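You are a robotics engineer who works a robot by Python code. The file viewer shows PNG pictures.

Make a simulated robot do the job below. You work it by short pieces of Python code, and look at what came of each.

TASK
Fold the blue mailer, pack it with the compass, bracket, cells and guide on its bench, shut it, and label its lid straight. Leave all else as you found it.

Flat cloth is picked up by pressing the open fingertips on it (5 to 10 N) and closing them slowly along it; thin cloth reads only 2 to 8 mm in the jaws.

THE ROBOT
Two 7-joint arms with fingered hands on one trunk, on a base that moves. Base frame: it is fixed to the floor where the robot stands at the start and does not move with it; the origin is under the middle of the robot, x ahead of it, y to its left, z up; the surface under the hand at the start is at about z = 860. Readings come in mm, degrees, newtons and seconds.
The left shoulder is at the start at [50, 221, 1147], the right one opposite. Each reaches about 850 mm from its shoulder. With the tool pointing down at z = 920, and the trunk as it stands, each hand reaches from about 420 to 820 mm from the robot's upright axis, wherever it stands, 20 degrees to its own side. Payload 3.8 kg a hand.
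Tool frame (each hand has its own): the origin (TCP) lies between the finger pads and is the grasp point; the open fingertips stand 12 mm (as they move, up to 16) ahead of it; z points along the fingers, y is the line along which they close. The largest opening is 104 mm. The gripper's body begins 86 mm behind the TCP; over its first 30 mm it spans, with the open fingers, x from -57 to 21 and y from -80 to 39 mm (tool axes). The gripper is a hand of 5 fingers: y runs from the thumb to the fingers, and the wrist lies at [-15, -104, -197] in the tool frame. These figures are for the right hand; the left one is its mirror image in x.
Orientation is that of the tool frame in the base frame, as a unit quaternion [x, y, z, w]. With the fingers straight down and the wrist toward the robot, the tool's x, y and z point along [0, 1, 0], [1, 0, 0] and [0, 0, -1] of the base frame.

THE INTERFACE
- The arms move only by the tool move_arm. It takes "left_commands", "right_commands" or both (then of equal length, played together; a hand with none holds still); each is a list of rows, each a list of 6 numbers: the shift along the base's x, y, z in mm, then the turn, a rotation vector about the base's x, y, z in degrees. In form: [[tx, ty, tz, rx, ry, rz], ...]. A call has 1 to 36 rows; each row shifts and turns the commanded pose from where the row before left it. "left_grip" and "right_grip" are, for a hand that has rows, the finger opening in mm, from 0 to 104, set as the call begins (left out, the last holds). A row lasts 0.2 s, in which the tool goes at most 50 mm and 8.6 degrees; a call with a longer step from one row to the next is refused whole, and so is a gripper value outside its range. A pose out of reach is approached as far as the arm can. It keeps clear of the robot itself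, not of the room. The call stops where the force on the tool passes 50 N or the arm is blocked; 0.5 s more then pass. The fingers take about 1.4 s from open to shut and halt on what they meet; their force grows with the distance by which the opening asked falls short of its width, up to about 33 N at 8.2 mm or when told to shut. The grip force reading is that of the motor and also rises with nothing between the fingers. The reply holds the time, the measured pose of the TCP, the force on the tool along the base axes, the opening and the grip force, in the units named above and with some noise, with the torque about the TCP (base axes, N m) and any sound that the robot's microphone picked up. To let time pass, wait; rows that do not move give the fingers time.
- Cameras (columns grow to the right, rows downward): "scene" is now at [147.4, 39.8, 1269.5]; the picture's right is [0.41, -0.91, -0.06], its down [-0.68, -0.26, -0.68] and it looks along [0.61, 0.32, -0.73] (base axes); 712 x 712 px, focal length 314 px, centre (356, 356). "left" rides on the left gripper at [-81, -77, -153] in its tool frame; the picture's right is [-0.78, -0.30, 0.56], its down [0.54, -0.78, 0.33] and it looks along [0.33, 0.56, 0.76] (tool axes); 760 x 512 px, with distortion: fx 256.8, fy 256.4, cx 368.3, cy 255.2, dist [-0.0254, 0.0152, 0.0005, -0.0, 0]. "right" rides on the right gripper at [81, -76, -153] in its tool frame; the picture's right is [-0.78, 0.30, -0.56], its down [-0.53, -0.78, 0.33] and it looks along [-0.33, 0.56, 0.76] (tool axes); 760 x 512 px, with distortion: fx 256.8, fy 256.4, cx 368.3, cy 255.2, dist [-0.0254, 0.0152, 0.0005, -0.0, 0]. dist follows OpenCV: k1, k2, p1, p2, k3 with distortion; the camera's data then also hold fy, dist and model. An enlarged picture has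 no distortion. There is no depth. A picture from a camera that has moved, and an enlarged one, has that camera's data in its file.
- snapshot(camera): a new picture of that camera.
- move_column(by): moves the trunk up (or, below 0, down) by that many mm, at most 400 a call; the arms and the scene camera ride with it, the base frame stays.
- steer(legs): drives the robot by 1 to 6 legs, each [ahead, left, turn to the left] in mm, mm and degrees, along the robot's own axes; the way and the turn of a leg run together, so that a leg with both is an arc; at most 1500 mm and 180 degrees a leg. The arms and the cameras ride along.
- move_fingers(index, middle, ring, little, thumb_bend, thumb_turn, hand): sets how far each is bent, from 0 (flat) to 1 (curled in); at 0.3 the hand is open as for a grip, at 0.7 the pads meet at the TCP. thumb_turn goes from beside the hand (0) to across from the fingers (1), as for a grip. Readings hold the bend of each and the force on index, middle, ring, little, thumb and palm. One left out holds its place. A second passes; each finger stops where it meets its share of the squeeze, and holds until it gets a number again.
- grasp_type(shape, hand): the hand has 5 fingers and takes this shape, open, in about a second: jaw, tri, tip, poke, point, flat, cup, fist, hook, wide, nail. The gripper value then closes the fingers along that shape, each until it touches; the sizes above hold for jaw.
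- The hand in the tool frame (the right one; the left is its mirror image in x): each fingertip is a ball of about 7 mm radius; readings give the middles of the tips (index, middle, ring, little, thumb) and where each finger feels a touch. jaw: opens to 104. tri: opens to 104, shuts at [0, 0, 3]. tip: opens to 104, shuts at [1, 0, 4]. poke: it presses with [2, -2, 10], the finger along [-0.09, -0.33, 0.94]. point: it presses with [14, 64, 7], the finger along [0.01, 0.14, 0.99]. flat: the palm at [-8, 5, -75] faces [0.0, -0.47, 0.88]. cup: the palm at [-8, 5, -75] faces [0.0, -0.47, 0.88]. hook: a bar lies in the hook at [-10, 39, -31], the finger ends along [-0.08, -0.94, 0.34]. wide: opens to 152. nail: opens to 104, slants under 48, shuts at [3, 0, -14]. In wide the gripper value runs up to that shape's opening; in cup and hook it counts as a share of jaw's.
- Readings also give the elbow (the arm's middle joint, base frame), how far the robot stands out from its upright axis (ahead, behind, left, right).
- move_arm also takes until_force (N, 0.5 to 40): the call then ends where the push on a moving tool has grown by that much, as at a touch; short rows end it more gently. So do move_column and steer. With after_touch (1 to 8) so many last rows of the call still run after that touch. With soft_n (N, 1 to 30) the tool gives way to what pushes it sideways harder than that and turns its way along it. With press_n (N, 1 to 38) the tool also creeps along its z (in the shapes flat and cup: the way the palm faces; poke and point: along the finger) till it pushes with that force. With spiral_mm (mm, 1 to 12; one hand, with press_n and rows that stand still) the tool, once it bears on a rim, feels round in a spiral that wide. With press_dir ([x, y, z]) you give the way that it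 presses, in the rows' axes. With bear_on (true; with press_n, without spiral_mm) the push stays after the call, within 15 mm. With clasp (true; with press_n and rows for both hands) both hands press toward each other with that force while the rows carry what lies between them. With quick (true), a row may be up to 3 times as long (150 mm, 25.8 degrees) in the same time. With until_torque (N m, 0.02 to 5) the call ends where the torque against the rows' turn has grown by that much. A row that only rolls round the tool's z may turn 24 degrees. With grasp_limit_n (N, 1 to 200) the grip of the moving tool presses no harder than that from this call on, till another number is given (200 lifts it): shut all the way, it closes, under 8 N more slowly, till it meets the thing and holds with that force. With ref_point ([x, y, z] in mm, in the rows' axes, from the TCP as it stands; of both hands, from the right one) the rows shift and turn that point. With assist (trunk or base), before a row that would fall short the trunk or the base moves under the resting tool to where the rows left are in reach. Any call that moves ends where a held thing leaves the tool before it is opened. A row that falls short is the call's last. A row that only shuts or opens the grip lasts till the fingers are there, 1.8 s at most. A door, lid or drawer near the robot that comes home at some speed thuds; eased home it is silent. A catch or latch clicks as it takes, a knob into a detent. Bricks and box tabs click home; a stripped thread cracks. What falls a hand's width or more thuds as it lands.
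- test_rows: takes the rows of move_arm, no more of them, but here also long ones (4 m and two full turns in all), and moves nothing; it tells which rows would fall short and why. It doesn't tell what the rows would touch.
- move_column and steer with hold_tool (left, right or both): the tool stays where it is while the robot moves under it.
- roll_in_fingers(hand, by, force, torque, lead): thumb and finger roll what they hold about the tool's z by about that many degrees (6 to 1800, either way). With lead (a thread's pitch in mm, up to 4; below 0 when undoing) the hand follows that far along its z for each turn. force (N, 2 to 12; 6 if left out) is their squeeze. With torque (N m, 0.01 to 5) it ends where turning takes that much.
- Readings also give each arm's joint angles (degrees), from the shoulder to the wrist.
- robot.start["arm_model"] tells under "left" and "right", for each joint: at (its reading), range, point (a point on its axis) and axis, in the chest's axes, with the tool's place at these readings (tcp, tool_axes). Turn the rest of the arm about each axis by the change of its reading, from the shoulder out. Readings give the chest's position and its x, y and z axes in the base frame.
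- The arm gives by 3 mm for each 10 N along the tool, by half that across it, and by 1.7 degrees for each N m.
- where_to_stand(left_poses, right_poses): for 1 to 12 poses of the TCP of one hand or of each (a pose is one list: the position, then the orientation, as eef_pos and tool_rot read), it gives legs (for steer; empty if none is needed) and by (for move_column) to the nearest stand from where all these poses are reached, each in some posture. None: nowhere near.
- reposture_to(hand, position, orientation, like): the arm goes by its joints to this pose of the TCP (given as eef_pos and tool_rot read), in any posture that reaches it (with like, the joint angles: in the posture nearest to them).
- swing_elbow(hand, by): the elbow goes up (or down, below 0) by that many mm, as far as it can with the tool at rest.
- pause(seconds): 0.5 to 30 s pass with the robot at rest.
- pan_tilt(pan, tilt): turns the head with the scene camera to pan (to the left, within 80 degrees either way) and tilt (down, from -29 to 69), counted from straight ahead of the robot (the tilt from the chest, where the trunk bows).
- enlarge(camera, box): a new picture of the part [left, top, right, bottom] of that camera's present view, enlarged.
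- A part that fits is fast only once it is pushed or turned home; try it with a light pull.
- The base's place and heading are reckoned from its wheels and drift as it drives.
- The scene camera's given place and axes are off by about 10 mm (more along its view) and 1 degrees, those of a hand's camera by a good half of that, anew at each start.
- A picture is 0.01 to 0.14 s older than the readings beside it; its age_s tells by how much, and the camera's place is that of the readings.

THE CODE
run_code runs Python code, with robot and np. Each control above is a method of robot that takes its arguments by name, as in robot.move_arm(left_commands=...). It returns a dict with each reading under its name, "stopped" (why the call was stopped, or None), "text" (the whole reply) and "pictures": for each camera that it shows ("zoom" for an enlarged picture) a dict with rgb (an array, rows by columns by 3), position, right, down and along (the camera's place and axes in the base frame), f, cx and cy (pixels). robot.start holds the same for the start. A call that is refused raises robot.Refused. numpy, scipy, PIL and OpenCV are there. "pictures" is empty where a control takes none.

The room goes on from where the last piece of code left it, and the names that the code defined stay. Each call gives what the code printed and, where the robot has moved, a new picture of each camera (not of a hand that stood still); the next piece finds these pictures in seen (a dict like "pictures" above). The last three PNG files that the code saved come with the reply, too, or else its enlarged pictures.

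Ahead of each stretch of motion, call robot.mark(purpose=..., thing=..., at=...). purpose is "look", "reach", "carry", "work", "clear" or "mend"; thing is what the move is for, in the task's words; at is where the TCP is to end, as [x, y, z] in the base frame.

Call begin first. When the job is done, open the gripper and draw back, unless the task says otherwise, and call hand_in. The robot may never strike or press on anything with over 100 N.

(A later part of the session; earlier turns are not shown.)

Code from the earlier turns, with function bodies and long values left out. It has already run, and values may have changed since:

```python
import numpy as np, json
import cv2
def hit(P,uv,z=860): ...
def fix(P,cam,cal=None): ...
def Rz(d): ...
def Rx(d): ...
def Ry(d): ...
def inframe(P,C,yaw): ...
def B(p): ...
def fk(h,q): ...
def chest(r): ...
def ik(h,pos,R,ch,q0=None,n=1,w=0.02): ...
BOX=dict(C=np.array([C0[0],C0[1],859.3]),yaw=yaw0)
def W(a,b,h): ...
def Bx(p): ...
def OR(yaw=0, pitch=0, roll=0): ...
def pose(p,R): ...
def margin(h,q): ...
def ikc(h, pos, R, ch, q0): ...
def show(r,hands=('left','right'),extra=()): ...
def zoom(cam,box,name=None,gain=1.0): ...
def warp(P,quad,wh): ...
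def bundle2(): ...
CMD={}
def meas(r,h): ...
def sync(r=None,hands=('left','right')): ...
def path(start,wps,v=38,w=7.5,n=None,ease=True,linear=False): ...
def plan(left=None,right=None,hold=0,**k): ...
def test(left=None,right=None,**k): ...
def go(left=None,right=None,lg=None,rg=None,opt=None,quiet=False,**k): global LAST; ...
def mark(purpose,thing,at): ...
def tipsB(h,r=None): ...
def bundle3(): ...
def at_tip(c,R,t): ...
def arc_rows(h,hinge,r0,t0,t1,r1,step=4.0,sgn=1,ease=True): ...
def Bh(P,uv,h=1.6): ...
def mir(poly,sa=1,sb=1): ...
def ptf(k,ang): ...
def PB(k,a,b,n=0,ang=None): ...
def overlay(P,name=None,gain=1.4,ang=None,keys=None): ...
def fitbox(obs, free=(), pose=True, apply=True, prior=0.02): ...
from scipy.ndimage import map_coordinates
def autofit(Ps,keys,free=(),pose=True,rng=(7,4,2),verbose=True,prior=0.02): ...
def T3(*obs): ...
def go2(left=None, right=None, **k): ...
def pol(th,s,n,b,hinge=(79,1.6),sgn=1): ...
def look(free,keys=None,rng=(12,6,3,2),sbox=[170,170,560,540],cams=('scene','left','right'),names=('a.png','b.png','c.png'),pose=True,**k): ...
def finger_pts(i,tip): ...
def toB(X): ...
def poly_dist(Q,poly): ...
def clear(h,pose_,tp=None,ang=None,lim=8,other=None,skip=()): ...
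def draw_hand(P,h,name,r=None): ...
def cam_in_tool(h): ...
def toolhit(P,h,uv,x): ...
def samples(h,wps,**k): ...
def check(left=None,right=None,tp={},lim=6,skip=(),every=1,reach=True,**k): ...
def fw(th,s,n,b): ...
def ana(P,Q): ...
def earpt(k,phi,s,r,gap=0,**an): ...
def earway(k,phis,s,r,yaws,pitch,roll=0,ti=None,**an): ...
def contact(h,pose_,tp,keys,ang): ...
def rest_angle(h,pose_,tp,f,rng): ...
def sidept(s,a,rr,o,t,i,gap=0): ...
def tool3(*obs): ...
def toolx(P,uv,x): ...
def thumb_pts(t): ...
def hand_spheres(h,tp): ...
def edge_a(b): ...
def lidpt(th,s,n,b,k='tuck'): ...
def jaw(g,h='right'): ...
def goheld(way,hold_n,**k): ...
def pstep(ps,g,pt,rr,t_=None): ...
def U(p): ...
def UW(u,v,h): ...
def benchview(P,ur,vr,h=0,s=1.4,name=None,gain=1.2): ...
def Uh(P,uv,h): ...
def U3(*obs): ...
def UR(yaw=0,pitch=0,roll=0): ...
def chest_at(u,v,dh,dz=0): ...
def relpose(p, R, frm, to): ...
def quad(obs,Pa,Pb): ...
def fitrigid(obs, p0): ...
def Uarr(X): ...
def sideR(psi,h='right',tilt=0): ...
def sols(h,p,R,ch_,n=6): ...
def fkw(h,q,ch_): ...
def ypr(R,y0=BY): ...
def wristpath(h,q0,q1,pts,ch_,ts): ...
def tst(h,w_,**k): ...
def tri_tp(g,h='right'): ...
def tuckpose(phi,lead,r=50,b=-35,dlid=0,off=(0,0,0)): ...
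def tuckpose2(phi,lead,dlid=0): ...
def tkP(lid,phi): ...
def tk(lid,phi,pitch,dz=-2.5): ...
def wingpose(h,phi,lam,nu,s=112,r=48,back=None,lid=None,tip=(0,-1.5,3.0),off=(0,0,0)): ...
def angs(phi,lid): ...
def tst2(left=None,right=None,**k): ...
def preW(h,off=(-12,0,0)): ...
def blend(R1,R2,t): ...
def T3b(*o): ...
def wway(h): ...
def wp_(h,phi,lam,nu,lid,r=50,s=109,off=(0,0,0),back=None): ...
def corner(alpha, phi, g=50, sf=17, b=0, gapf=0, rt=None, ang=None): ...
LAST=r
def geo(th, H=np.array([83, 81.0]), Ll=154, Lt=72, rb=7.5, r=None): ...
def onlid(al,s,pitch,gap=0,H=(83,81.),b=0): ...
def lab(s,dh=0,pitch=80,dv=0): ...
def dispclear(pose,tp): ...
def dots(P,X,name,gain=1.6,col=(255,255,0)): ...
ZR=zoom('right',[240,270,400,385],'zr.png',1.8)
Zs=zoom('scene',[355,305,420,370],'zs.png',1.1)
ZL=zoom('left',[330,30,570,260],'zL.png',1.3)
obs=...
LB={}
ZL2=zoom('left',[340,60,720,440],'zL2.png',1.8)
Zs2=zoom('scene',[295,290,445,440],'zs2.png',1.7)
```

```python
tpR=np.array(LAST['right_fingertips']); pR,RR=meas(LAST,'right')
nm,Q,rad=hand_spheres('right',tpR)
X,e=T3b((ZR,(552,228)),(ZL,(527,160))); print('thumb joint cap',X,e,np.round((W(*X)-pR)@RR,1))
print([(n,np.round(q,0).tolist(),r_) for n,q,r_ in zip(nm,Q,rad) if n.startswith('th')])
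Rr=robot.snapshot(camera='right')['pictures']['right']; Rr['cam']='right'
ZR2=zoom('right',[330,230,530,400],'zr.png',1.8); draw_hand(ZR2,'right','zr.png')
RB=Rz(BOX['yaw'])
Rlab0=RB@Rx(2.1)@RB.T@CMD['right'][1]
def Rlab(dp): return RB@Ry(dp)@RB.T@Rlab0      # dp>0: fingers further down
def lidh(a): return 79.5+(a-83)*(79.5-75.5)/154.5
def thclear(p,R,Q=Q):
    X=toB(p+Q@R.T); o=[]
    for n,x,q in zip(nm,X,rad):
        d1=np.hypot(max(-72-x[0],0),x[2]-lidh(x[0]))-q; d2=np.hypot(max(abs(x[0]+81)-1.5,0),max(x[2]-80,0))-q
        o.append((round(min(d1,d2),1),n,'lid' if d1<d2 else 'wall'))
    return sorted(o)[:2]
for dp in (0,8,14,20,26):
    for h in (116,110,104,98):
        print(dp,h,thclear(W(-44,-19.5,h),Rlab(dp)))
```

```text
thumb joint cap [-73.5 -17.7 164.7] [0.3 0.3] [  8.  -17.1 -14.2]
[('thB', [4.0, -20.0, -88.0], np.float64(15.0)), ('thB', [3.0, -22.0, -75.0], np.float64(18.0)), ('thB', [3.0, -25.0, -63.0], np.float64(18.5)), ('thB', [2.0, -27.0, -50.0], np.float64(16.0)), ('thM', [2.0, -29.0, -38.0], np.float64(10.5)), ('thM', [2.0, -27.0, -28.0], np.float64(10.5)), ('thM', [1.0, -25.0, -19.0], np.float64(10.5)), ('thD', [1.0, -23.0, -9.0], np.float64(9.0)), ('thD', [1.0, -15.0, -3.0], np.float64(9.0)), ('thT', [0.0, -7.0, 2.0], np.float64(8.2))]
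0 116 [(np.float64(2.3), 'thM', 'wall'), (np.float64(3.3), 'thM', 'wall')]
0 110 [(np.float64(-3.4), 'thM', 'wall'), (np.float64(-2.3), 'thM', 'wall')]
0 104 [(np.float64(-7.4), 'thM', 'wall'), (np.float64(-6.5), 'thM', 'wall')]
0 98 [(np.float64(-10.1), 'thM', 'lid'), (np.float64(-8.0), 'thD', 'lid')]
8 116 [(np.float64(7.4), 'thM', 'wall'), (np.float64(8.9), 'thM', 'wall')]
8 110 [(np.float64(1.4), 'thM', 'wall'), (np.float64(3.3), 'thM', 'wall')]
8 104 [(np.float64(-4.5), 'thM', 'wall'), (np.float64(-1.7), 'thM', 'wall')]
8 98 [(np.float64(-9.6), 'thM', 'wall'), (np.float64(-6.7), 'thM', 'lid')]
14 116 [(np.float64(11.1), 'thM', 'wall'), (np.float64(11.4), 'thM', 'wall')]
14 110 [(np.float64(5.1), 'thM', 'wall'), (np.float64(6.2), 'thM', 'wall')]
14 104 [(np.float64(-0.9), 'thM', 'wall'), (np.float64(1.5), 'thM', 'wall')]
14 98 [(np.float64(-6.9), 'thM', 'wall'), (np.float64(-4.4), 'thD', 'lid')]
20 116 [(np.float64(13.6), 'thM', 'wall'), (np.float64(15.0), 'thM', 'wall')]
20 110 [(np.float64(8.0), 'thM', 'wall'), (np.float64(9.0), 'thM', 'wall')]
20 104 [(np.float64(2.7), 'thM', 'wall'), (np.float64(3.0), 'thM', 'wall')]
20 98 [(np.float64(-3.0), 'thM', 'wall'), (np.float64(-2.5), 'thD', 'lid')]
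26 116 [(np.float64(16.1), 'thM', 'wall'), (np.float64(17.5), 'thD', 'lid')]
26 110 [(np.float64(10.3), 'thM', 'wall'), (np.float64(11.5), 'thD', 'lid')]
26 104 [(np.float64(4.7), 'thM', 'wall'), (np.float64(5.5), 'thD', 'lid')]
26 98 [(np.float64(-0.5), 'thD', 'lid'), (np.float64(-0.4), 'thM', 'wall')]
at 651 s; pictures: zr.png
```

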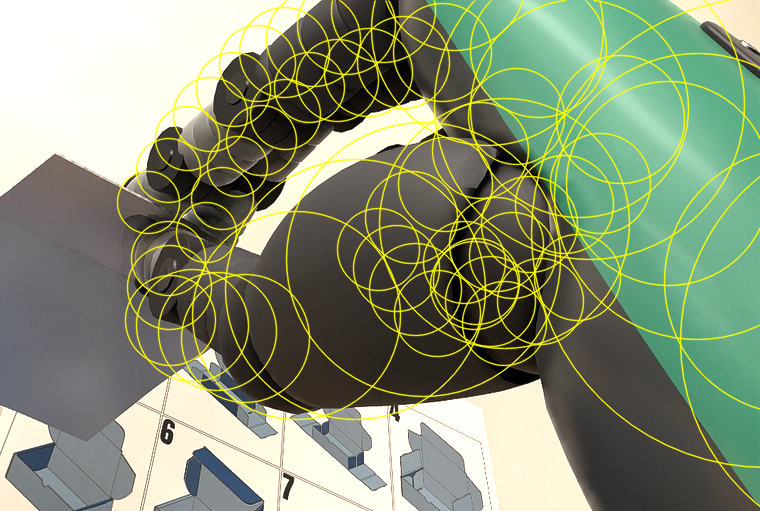

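```python
off=Bx(CMD['right'][0])-Bx(pR); print('cmd-meas',off)
tgt=np.array([-37.2,-19.3,134.5])
w=[(W(*(np.array([-47,-23,160])+off*0.5)),blend(CMD['right'][1],Rlab(0),0.6)),(W(*(tgt+off*0.5)),Rlab(0))]
mark('carry','label',w[-1][0])
r=go(right=w,n=5,hold=2)
ZR=zoom('right',[200,270,400,410],'zr.png',1.8)
Zs=zoom('scene',[350,315,425,390],'zs.png',1.1)
ZL=zoom('left',[350,100,560,300],'zL.png',1.3)
```

```text
cmd-meas [ 0.82 -2.54 -1.6 ]
t 653.2 stopped None 
left box [ 58.   54.6 131.7] ypr [-75.2   2.9   0.3] F [-0.1  0.2 -0.5] gap 9.5 ff [0.1, 0.1, 0.0, 0.0, 0.0, 0.0] q [96, 30, -116, 69, -44, 39, 126]
right box [-35.5 -18.3 134.1] ypr [-15.1  81.7  16.3] F [-0.4 -0.3 -0.3] gap 0.0 ff [4.3, 4.2, 0.0, 0.1, 8.5, 0.1] q [41, 26, -94, 88, -83, -85, 124]
  | right joints allow a turn about the tool's z of: [100.0, -290.0]
at 653 s; pictures: scene, right, zr.png, zs.png, zL.png
```

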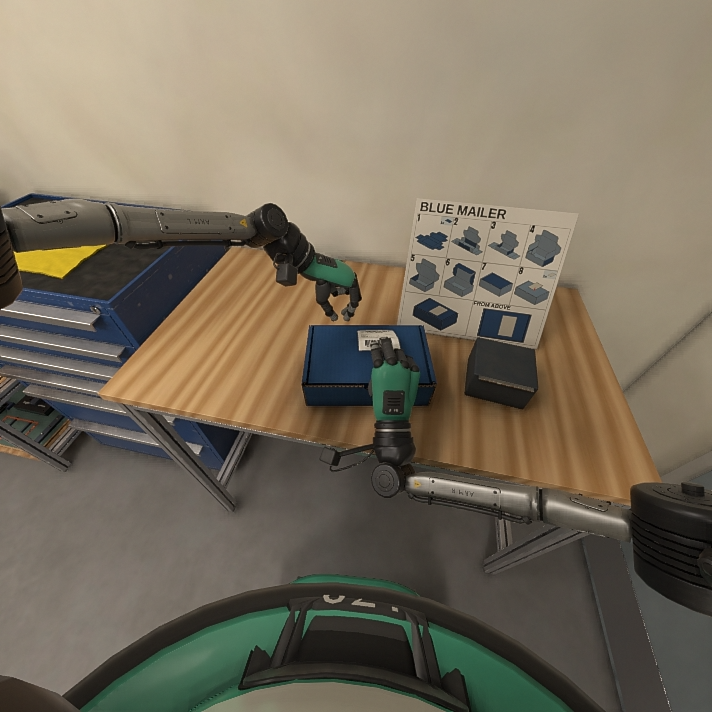

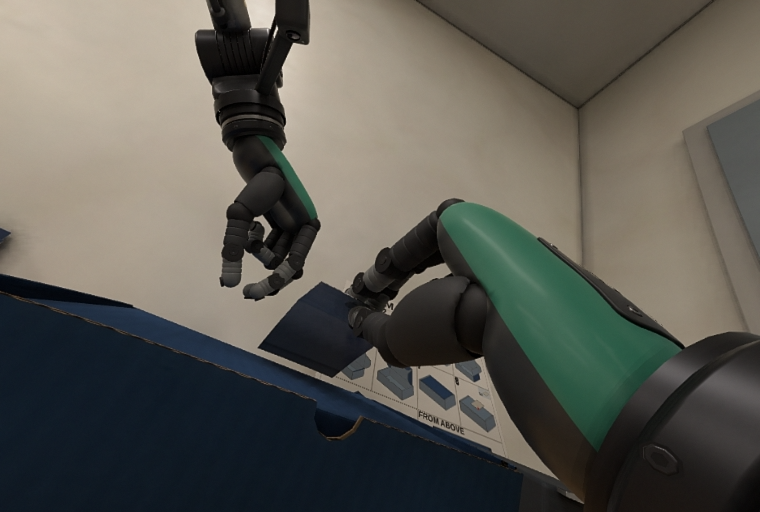

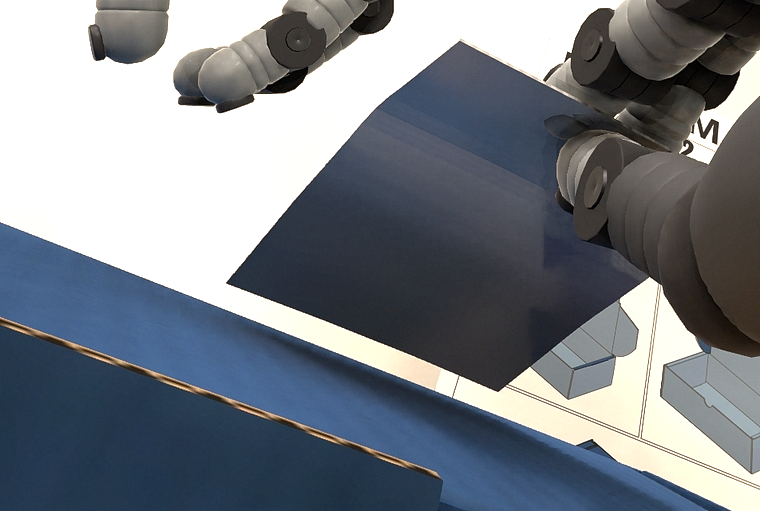

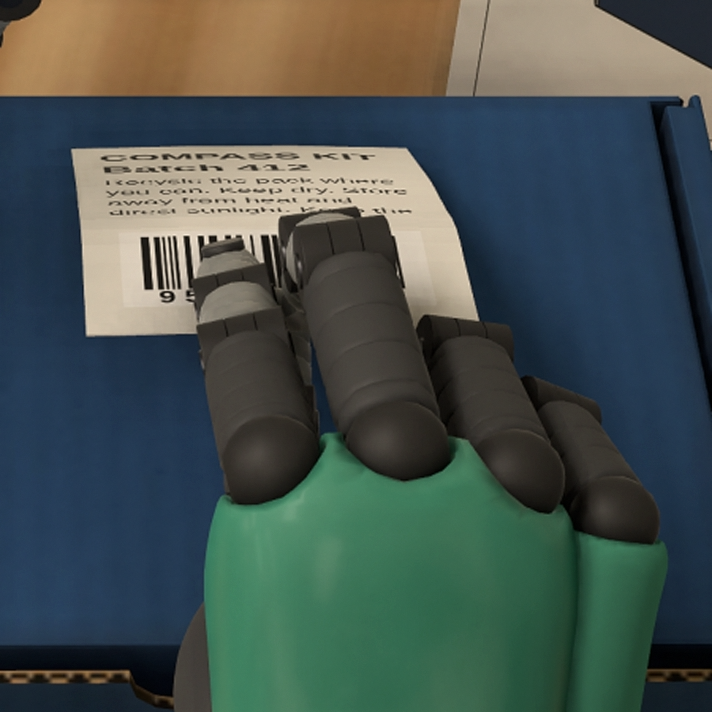

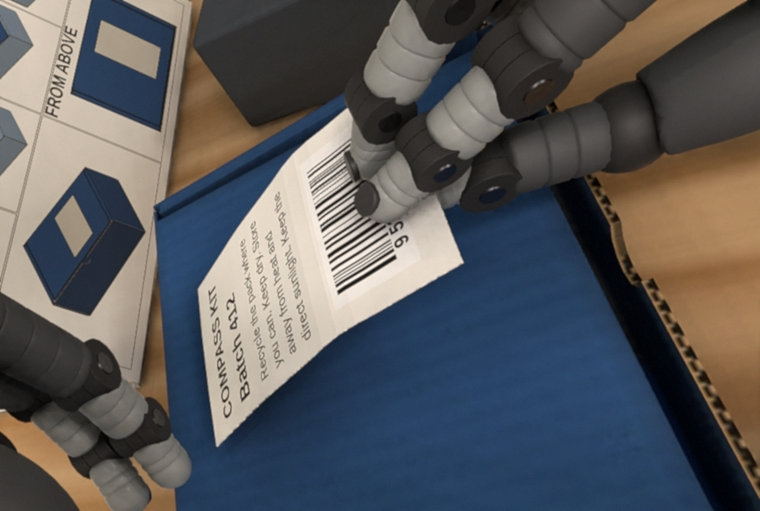

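```python
obs={'FL':[(ZR,(227,284)),(Zs,(70.5,149)),(ZL,(216,447))],
     'FR':[(ZR,(500,391)),(Zs,(406,147.5)),(ZL,(197.5,288))],
     'NL':[(ZR,(460,40)),(Zs,(86,337)),(ZL,(464,263))],
     'KL':[(ZR,(381,103)),(Zs,(79.5,227)),(ZL,(333,341))],
     'KR':[(Zs,(455,225)),(ZL,(290,157))]}
for k,o in obs.items():
    print(k,T3b(*o), T3b(*o[-2:])[0], T3b(*o[:2])[0]); LB[k]=T3b(*o)[0]
print(Bx(CMD['right'][0]),Bx(LAST['right_eef_pos']))
print(tipsB('left'))
```

```text
FL (array([60.5, 19.2, 86.8]), array([1.3, 1.3, 1.1])) [61.8 19.4 85. ] [58.  19.2 87.5]
FR (array([ 60.5, -56.7,  87.4]), array([1. , 1.2, 1.2])) [ 61.3 -56.7  86.4] [ 58.  -56.2  88. ]
NL (array([-41.9,  18.4, 134.8]), array([1. , 1.1, 1. ])) [-41.3  18.5 133.6] [-43.6  18.5 135.1]
KL (array([ -3.8,  19. , 126.8]), array([2.2, 1.4, 2. ])) [ -1.9  19.1 123.8] [ -6.8  18.7 127.6]
KR (array([ -2.2, -57.2, 125.1]), array([0.9, 0.9])) [ -2.2 -57.2 125.1] [ -2.2 -57.2 125.1]
[-36.79 -20.57 133.7 ] [-35.49 -18.34 134.1 ]
[[ 53.01  41.67 127.93]
 [ 70.02  45.79 128.44]
 [ 79.29  70.2  187.1 ]
 [ 89.71  75.25 193.25]
 [ 54.77  65.87 128.09]]
at 653 s; pictures: none, as the robot has not moved
```

```python
off=Bx(CMD['right'][0])-Bx(LAST['right_eef_pos'])
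wR=[(W(*(np.array([a,-20.4,h])+off)),Rlab(dp)) for a,h,dp in [(-36.3,127.5,0),(-39.1,123,5),(-41.1,118,10),(-41.7,113,15),(-41.4,108.5,20)]]
RL=OR(-75,1.5,0)
wL=[(W(52,25,131),OR(-75,2.5,0)),(W(43,-12,122),RL),(W(41,-18,108),RL)]
check(left=wL,right=wR,tp={'right':tpR,'left':np.array(LAST['left_fingertips'])},lim=12,n=9,skip=('lid','front','tuck'))
mark('carry','label',wR[-1][0])
r=go(left=wL,right=wR,n=9,hold=1)
Zs=zoom('scene',[345,305,430,390],'zs.png',1.1)
ZL=zoom('left',[330,130,600,360],'zL.png',1.3)
ZR=zoom('right',[200,220,420,400],'zr.png',1.8)
```

```text
9 rows: every row is in reach
t 655.4 stopped None 
left box [ 41.6 -17.7 109.1] ypr [-75.2   1.6   0. ] F [0.  0.8 0.3] gap 9.5 ff [0.1, 0.0, 0.0, 0.0, 0.0, 0.0] q [94, 19, -118, 66, -46, 35, 133]
right box [-42.1 -22.2 109.7] ypr [-4.3 61.9  5.2] F [-0.4  0.   0.5] gap 0.0 ff [4.8, 4.2, 0.0, 0.0, 8.9, 0.0] q [41, 32, -91, 102, -63, -76, 112]
  | left joints allow a turn about the tool's z of: [30.0, -20.0]
  | right joints allow a turn about the tool's z of: [130.0, -320.0]
at 655 s; pictures: scene, right, left, zs.png, zL.png, zr.png
```

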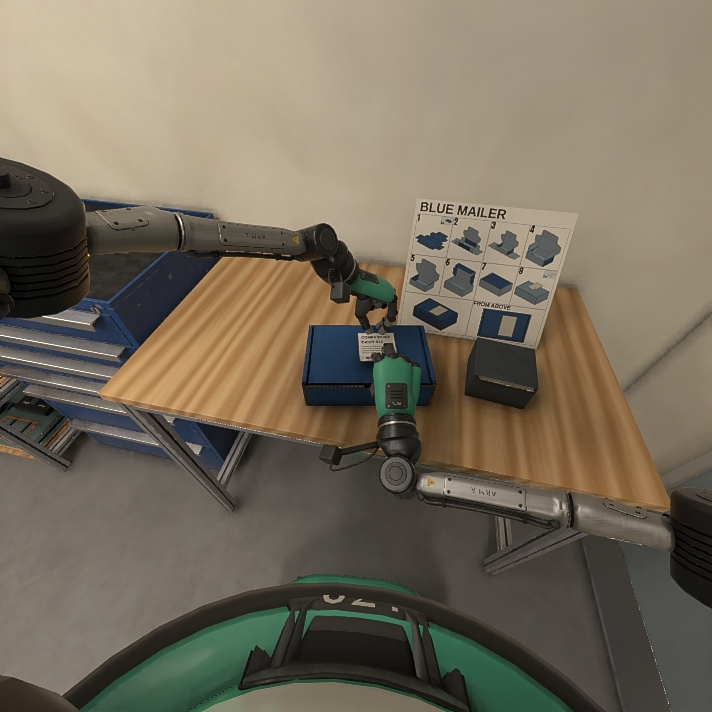

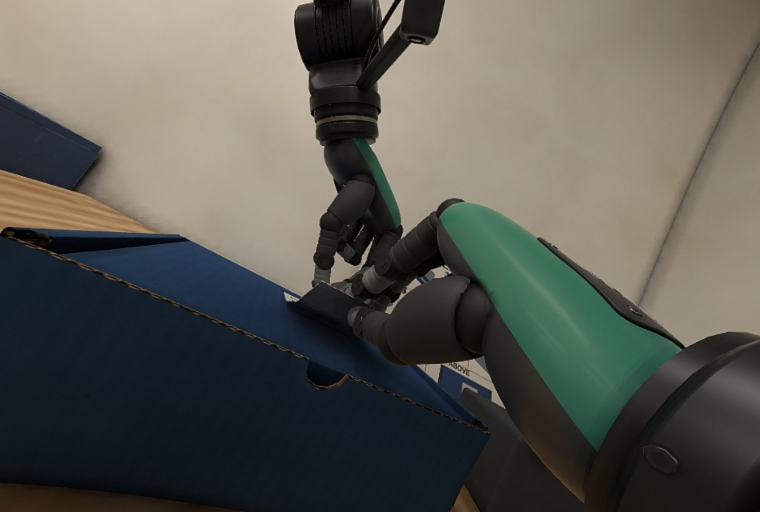

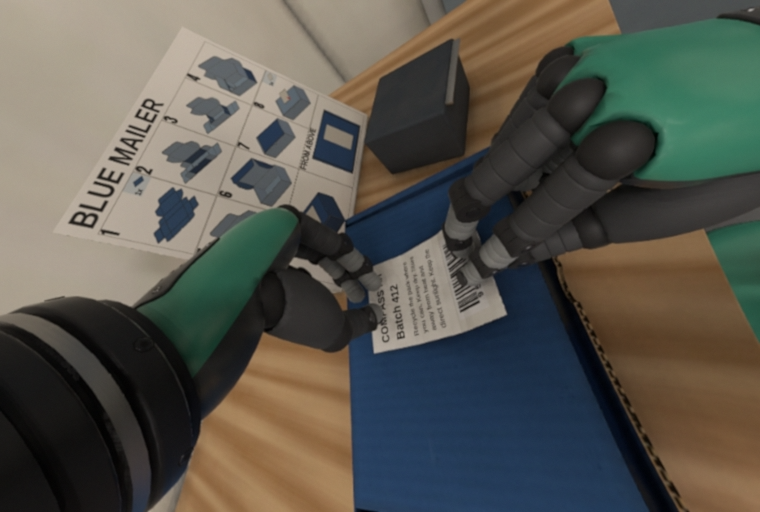

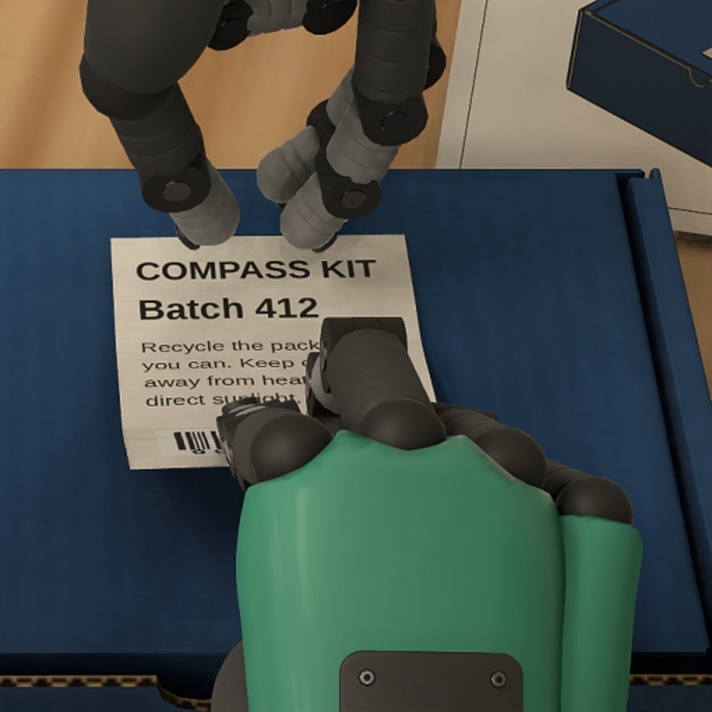

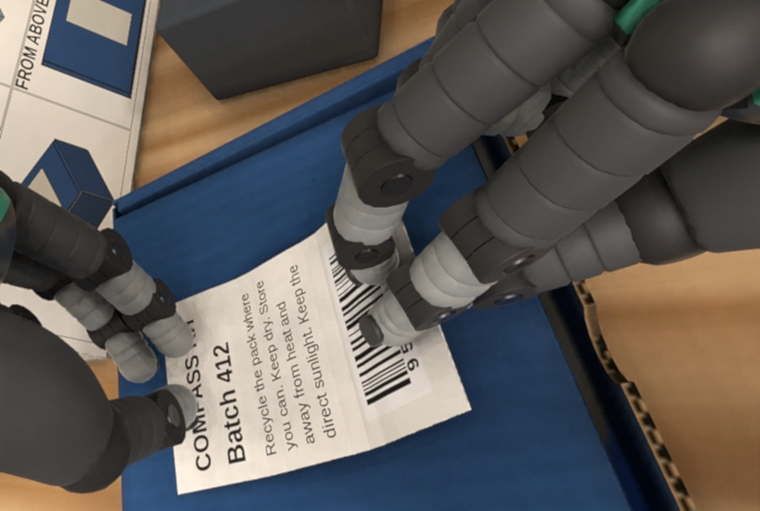

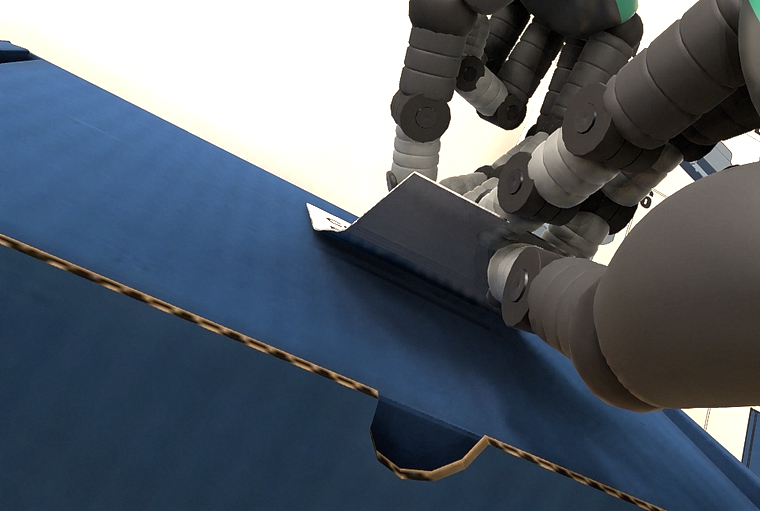

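```python
def subedge(P,p0,p1,w=7,n=40):
    # fit a line to the strongest brightness step across the segment p0-p1
    g=cv2.GaussianBlur(P['rgb'].astype(np.float32).mean(2),(0,0),0.8); p0=np.array(p0,float); p1=np.array(p1,float)
    d=(p1-p0)/np.linalg.norm(p1-p0); nn=np.array([-d[1],d[0]]); out=[]; ss=np.arange(-w,w+.01,.1)
    for t in np.linspace(0,1,n):
        c=p0+(p1-p0)*t; v=map_coordinates(g,[(c[1]-.5+nn[1]*ss),(c[0]-.5+nn[0]*ss)],order=3); gr=np.abs(np.gradient(v)); i=np.argmax(gr)
        m=(np.abs(ss-ss[i])<1.5); out.append(c+nn*(ss[m]*gr[m]).sum()/gr[m].sum())
    return np.array(out)
def onplane(P,uvs,hf=lidh):
    out=[]; F=fix(P,P['cam'])
    for uv in uvs:
        h=78
        for _ in range(3): x=Bx(hit(F,uv,BOX['C'][2]+h)); h=hf(x[0])
        out.append(x)
    return np.array(out)
def lfit(X,ax):
    # ax=1: line along b (a = f(b)); returns mean and yaw
    k=1-ax; m=np.ones(len(X),bool)
    for _ in range(3):
        c=np.polyfit(X[m,ax],X[m,k],1); e=X[:,k]-np.polyval(c,X[:,ax]); m=np.abs(e)<max(0.15,2*np.median(np.abs(e))*1.5)
    return np.round(X[m].mean(0)[:2],1),round(np.degrees(np.arctan(c[0]))*(1 if ax==0 else -1),2)
print('hinge',lfit(onplane(Zs,np.vstack([subedge(Zs,(5,169.5),(110,169.5)),subedge(Zs,(445,169.5),(610,169.5))])),1))
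print('far',lfit(onplane(Zs,np.vstack([subedge(Zs,(116,238),(170,237.5)),subedge(Zs,(345,235),(400,234.5))])),1))
print('left',lfit(onplane(Zs,subedge(Zs,(110.5,243),(115,315))),0),'right',lfit(onplane(Zs,subedge(Zs,(405.5,240),(418,310))),0))
print('FL',T3b((Zs,(110,238)),(ZL,(178,494))),'FR',onplane(Zs,[(404.5,234.5)]),'NL',T3b((Zs,(129.5,469.5)),(ZL,(471.5,410))),'KL',T3b((Zs,(121,412)),(ZL,(371,449))))
print('L cam left edge',lfit(onplane(ZL,subedge(ZL,(185,493),(262,479))),0),'hinge',lfit(onplane(ZL,subedge(ZL,(122,470),(122.5,508))),1))
```

```text
hinge (array([ 84.4, -30.7]), np.float64(0.1))
far (array([ 59.4, -20.2]), np.float64(1.1))
left (array([44.2, 17.7]), np.float64(1.27)) right (array([ 45.7, -58.6]), np.float64(1.56))
FL (array([63.3, 17.4, 74.9]), array([0.7, 0.7])) FR [[ 60.14 -58.24  78.91]] NL (array([-46.5,  15.3, 109.7]), array([0.6, 0.6])) KL (array([-16.9,  17. ,  95.7]), array([0., 0.]))
L cam left edge (array([41.8, 17.2]), np.float64(1.61)) hinge (array([87.2, 13.7]), np.float64(0.36))
at 655 s; pictures: none, as the robot has not moved
```

```python
pc,Rc=CMD['right']; piv=W(60,-20.4,79); T=Rz(-1.0)
wR=[(piv+T@(pc-piv)+RB@np.array([0.8,-0.4,0]),T@Rc)]
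wL=[(W(41,-17.5,97),RL)]
mark('work','label',wR[-1][0])
r=go(left=wL,right=wR,n=3,hold=1)
Zs=zoom('scene',[345,305,430,390],'zs.png',1.1)
ZL=zoom('left',[330,130,600,360],'zL.png',1.3)
```

```text
t 656.5 stopped None 
left box [ 40.8 -18.6  96. ] ypr [-75.2   1.6   0. ] F [0.7 0.3 0. ] gap 9.5 ff [0.0, 0.1, 0.0, 0.1, 0.0, 0.1] q [93, 19, -118, 64, -46, 34, 132]
right box [-41.7 -20.8 108.6] ypr [-5.3 61.8  5.1] F [-0.4 -0.4 -0.2] gap 0.0 ff [4.6, 4.2, 0.0, 0.0, 9.0, 0.0] q [40, 31, -91, 101, -63, -77, 111]
  | left joints allow a turn about the tool's z of: [30.0, -20.0]
  | right joints allow a turn about the tool's z of: [130.0, -320.0]
at 657 s; pictures: scene, left, zs.png, zL.png
```

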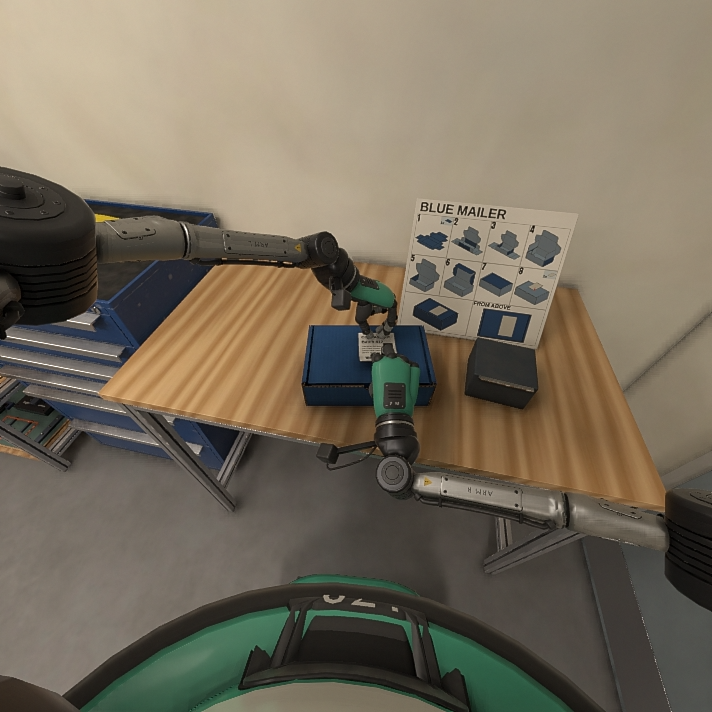

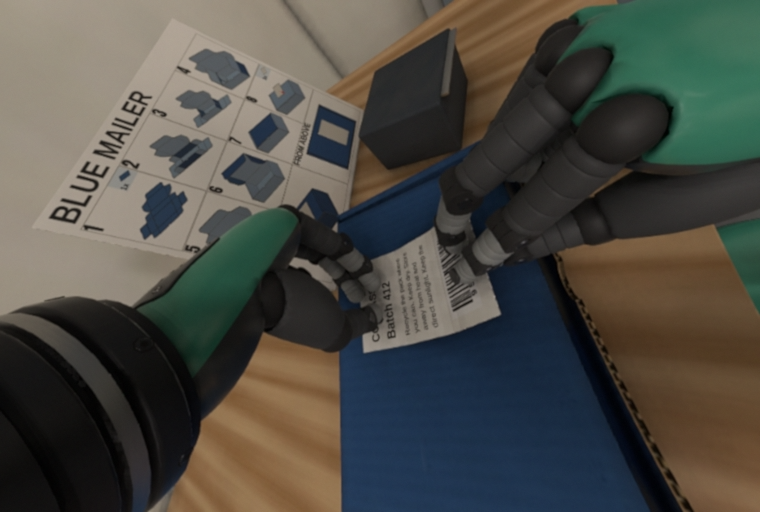

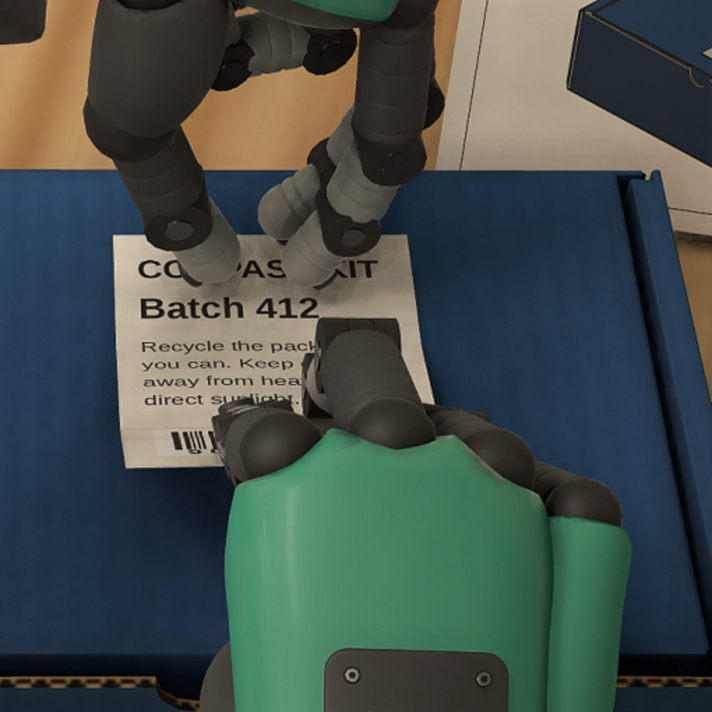

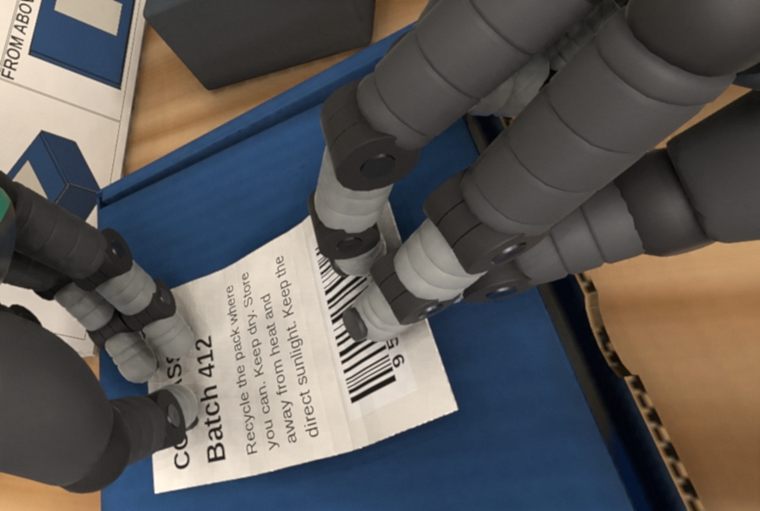

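```python
print('hinge',lfit(onplane(Zs,np.vstack([subedge(Zs,(5,170.5),(110,170.5)),subedge(Zs,(445,170.5),(610,171))])),1))
print('far',lfit(onplane(Zs,np.vstack([subedge(Zs,(118,235),(138,235),n=20),subedge(Zs,(243,235),(262,235),n=20),subedge(Zs,(386,235),(403,235),n=20)])),1))
print('left',lfit(onplane(Zs,subedge(Zs,(113,241),(115.5,315))),0),'right',lfit(onplane(Zs,subedge(Zs,(407.5,240),(418,310))),0))
print('L cam left edge',lfit(onplane(ZL,subedge(ZL,(162,493),(245,479))),0))
```

```text
hinge (array([ 84.1, -30.5]), np.float64(-0.06))
far (array([ 60.1, -20.1]), np.float64(0.15))
left (array([44.7, 17.5]), np.float64(0.19)) right (array([ 45.8, -58.8]), np.float64(0.46))
L cam left edge (array([40.5, 18.3]), np.float64(0.57))
at 657 s; pictures: none, as the robot has not moved
```

```python
cL=Bx(CMD['left'][0])
wL=[(W(cL[0],cL[1],84),RL)]
mark('work','label',W(cL[0],cL[1],88))
r=go(left=wL,n=8,ease=False,opt=dict(until_force=6))
print(tipsB('left')[[0,1,4]])
Zs=zoom('scene',[345,305,430,390],'zs.png',1.1)
ZL=zoom('left',[330,130,600,360],'zL.png',1.3)
ZR=zoom('right',[200,220,420,400],'zr.png',1.8)
```

```text
t 658.3 stopped stopped in row 7 (left hand): the force on the tool changed by as much as was asked; the commanded pose now lies on the row's line, as far along as the tool got 
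left box [ 41.9 -18.2  92.9] ypr [-75.2   1.6   0. ] F [-0.5  0.9  2.4] gap 6.0 ff [0.1, 0.0, 0.0, 0.1, 2.8, 0.0] q [92, 18, -118, 64, -46, 34, 132]
right box [-42.  -20.8 108.7] ypr [-5.2 61.8  5. ] F [ 0.7 -0.1 -0.4] gap 0.0 ff [4.4, 4.6, 0.0, 0.0, 9.0, 0.0] q [40, 31, -91, 101, -63, -77, 111]
  | left joints allow a turn about the tool's z of: [30.0, -20.0]
  | stopped in row 7 (left hand): the force on the tool changed by as much as was asked; the commanded pose now lies on the row's line, as far along as the tool got
[[ 36.94 -31.07  88.91]
 [ 53.96 -26.96  89.32]
 [ 38.71  -6.88  89.56]]
at 658 s; pictures: scene, left, zs.png, zL.png, zr.png
```

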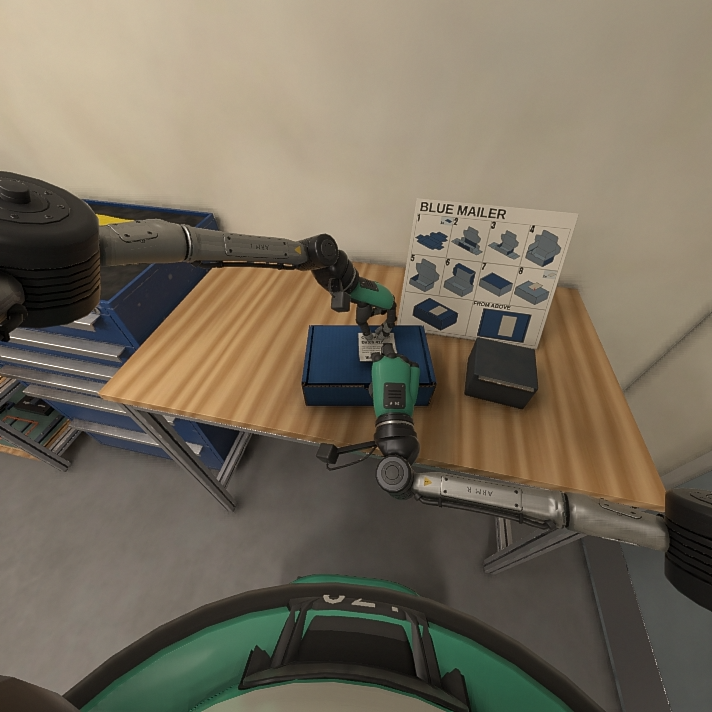

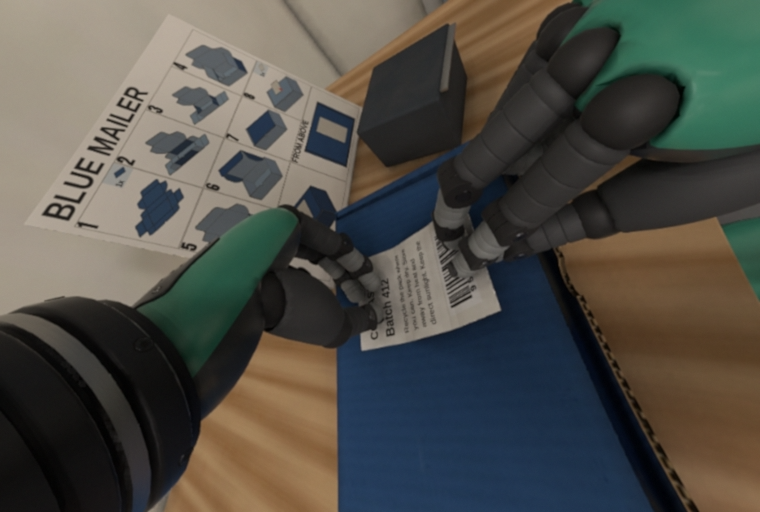

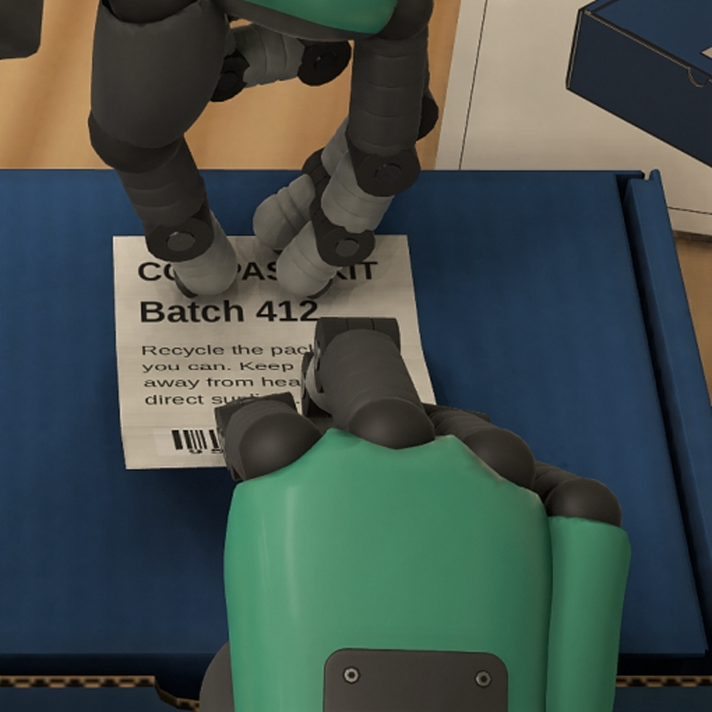

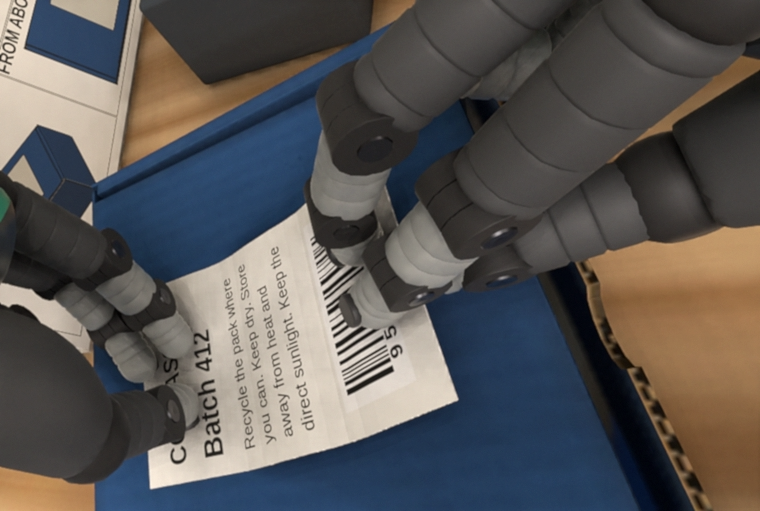

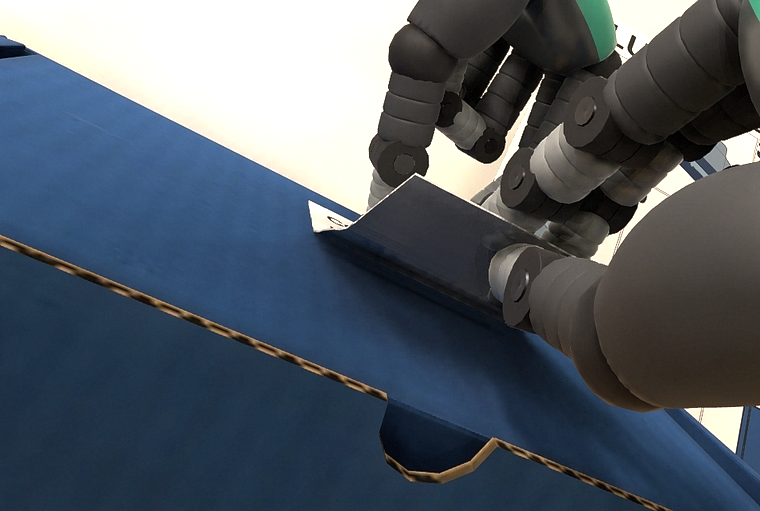

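```python
cR=Bx(CMD['right'][0]); Rc=CMD['right'][1]; cL=Bx(CMD['left'][0]); RLc=CMD['left'][1]
Rs=OR(0,62,0)
wR=[(W(*(cR+[-3,0,2])),Rc),(W(*(cR+[-22,0,6])),Rc),(W(-98,-21,110),Rs),(W(-110,-21,88),Rs),(W(-106,-21,55),Rs)]
wL=[(W(*(cL+[0,0,-1.3])),RLc)]
check(right=wR,tp={'right':tri_tp(14)},lim=6,n=12)
print([thclear(p,R,hand_spheres('right',tri_tp(14))[1])[0] for p,R in samples('right',wR,n=12)][:7])
a=plan(right=wR,n=12); print(np.round(a['right_commands'],1))
```

```text
0 right [-47. -21. 111.] ['front:thM 6', 'lid:thD -1', 'tuck:thD 1']
1 right [-58. -21. 114.] ['front:thD 6', 'lid:thD 4', 'tuck:thD 4']
2 right [-68. -21. 114.] ['front:thD 5']
9 right [-109.  -21.   71.] ['front:midT 5', 'front:idxT 5']
10 right [-108.  -21.   60.] ['front:mid2 0', 'front:idx2 2']
11 right [-106.  -21.   55.] ['front:mid2 -2', 'front:idx2 1']
12 rows: every row is in reach
[(np.float64(2.4), 'thM', 'wall'), (np.float64(2.9), 'thD', 'wall'), (np.float64(5.5), 'thD', 'wall'), (np.float64(9.3), 'thD', 'wall'), (np.float64(13.0), 'thT', 'wall'), (np.float64(17.3), 'thT', 'wall'), (np.float64(20.1), 'thT', 'wall')]
[[ -5.4  -0.1   2.9   0.    0.    0. ]
 [-10.2  -0.2   2.6   0.    0.    0. ]
 [-10.5  -0.2   0.5  -0.3  -0.    0.1]
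 [-11.4  -0.1  -0.7  -0.7  -0.    0.2]
 [-10.9  -0.1  -1.5  -0.7  -0.    0.2]
 [ -8.2  -0.1  -2.1  -0.6  -0.    0.2]
 [ -6.7  -0.1  -7.4   0.    0.    0. ]
 [ -4.3  -0.1 -11.2   0.    0.    0. ]
 [ -0.3  -0.  -10.    0.    0.    0. ]
 [  0.6   0.  -10.2   0.    0.    0. ]
 [  1.8   0.  -10.6   0.    0.    0. ]
 [  1.6   0.   -5.5   0.    0.    0. ]]
at 658 s; pictures: scene
```

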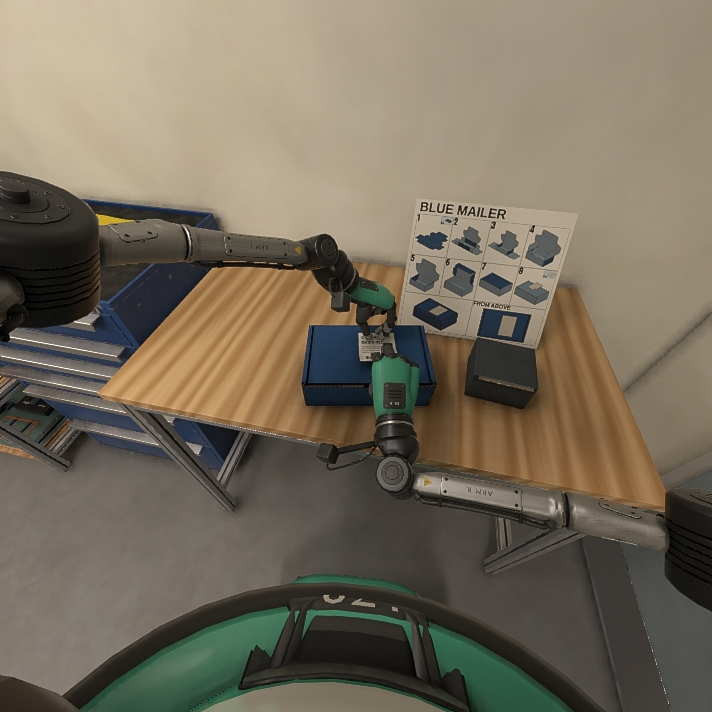

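```python
Rs=OR(0,72,0)
wR=[(W(*(cR+[-4,0,3])),Rc),(W(*(cR+[-22,0,7])),Rc),(W(-98,-21,112),OR(0,64,0)),(W(-114,-21,88),OR(0,69,0)),(W(-109,-21,56),Rs)]
check(right=wR,tp={'right':tri_tp(14)},lim=5,n=9)
rows=np.vstack([np.zeros((2,6)),path(CMD['right'],wR,n=9)])
rowsL=np.zeros((len(rows),6)); rowsL[0,2]=-1.4
mark('clear','label',wR[-1][0])
r=robot.move_arm(left_commands=rowsL.tolist(),right_commands=rows.round(3).tolist(),right_grip=14); LAST=r; show(r)
if r['stopped']: sync(r)
else:
    CMD['right']=wR[-1]; CMD['left']=(CMD['left'][0]+[0,0,-1.4],CMD['left'][1])
print(tipsB('left')[[0,1,4]],tipsB('right')[[0,1,4]])
Zs=zoom('scene',[345,305,430,390],'zs.png',1.1)
ZL=zoom('left',[330,130,620,380],'zL.png',1.3)
```

```text
0 right [-49. -21. 112.] ['lid:thD 1', 'tuck:thD 2']
8 right [-109.  -21.   56.] ['front:mid2 5']
9 rows: every row is in reach
t 661.0 stopped None 
left box [ 40.  -20.2  91.1] ypr [-75.2   1.6   0.1] F [ 0.7 -2.   4.5] gap 9.1 ff [0.1, 0.0, 0.0, 0.0, 3.9, 0.0] q [92, 18, -118, 63, -45, 34, 132]
right box [-112.6  -20.    64.5] ypr [-1.7 73.1  1.7] F [-5.4 -2.5 14.7] gap 18.5 ff [8.0, 7.5, 0.1, 0.0, 2.3, 0.0] q [33, 28, -98, 91, -83, -89, 120]
  | left joints allow a turn about the tool's z of: [30.0, -20.0]
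  | right joints allow a turn about the tool's z of: [90.0, -280.0]
[[ 34.41 -33.07  87.69]
 [ 52.03 -28.93  87.55]
 [ 35.74  -7.26  87.61]] [[-101.38  -10.72   83.32]
 [-101.57  -29.31   82.27]
 [-114.45  -19.68   46.14]]
at 661 s; pictures: scene, right, zs.png, zL.png
```

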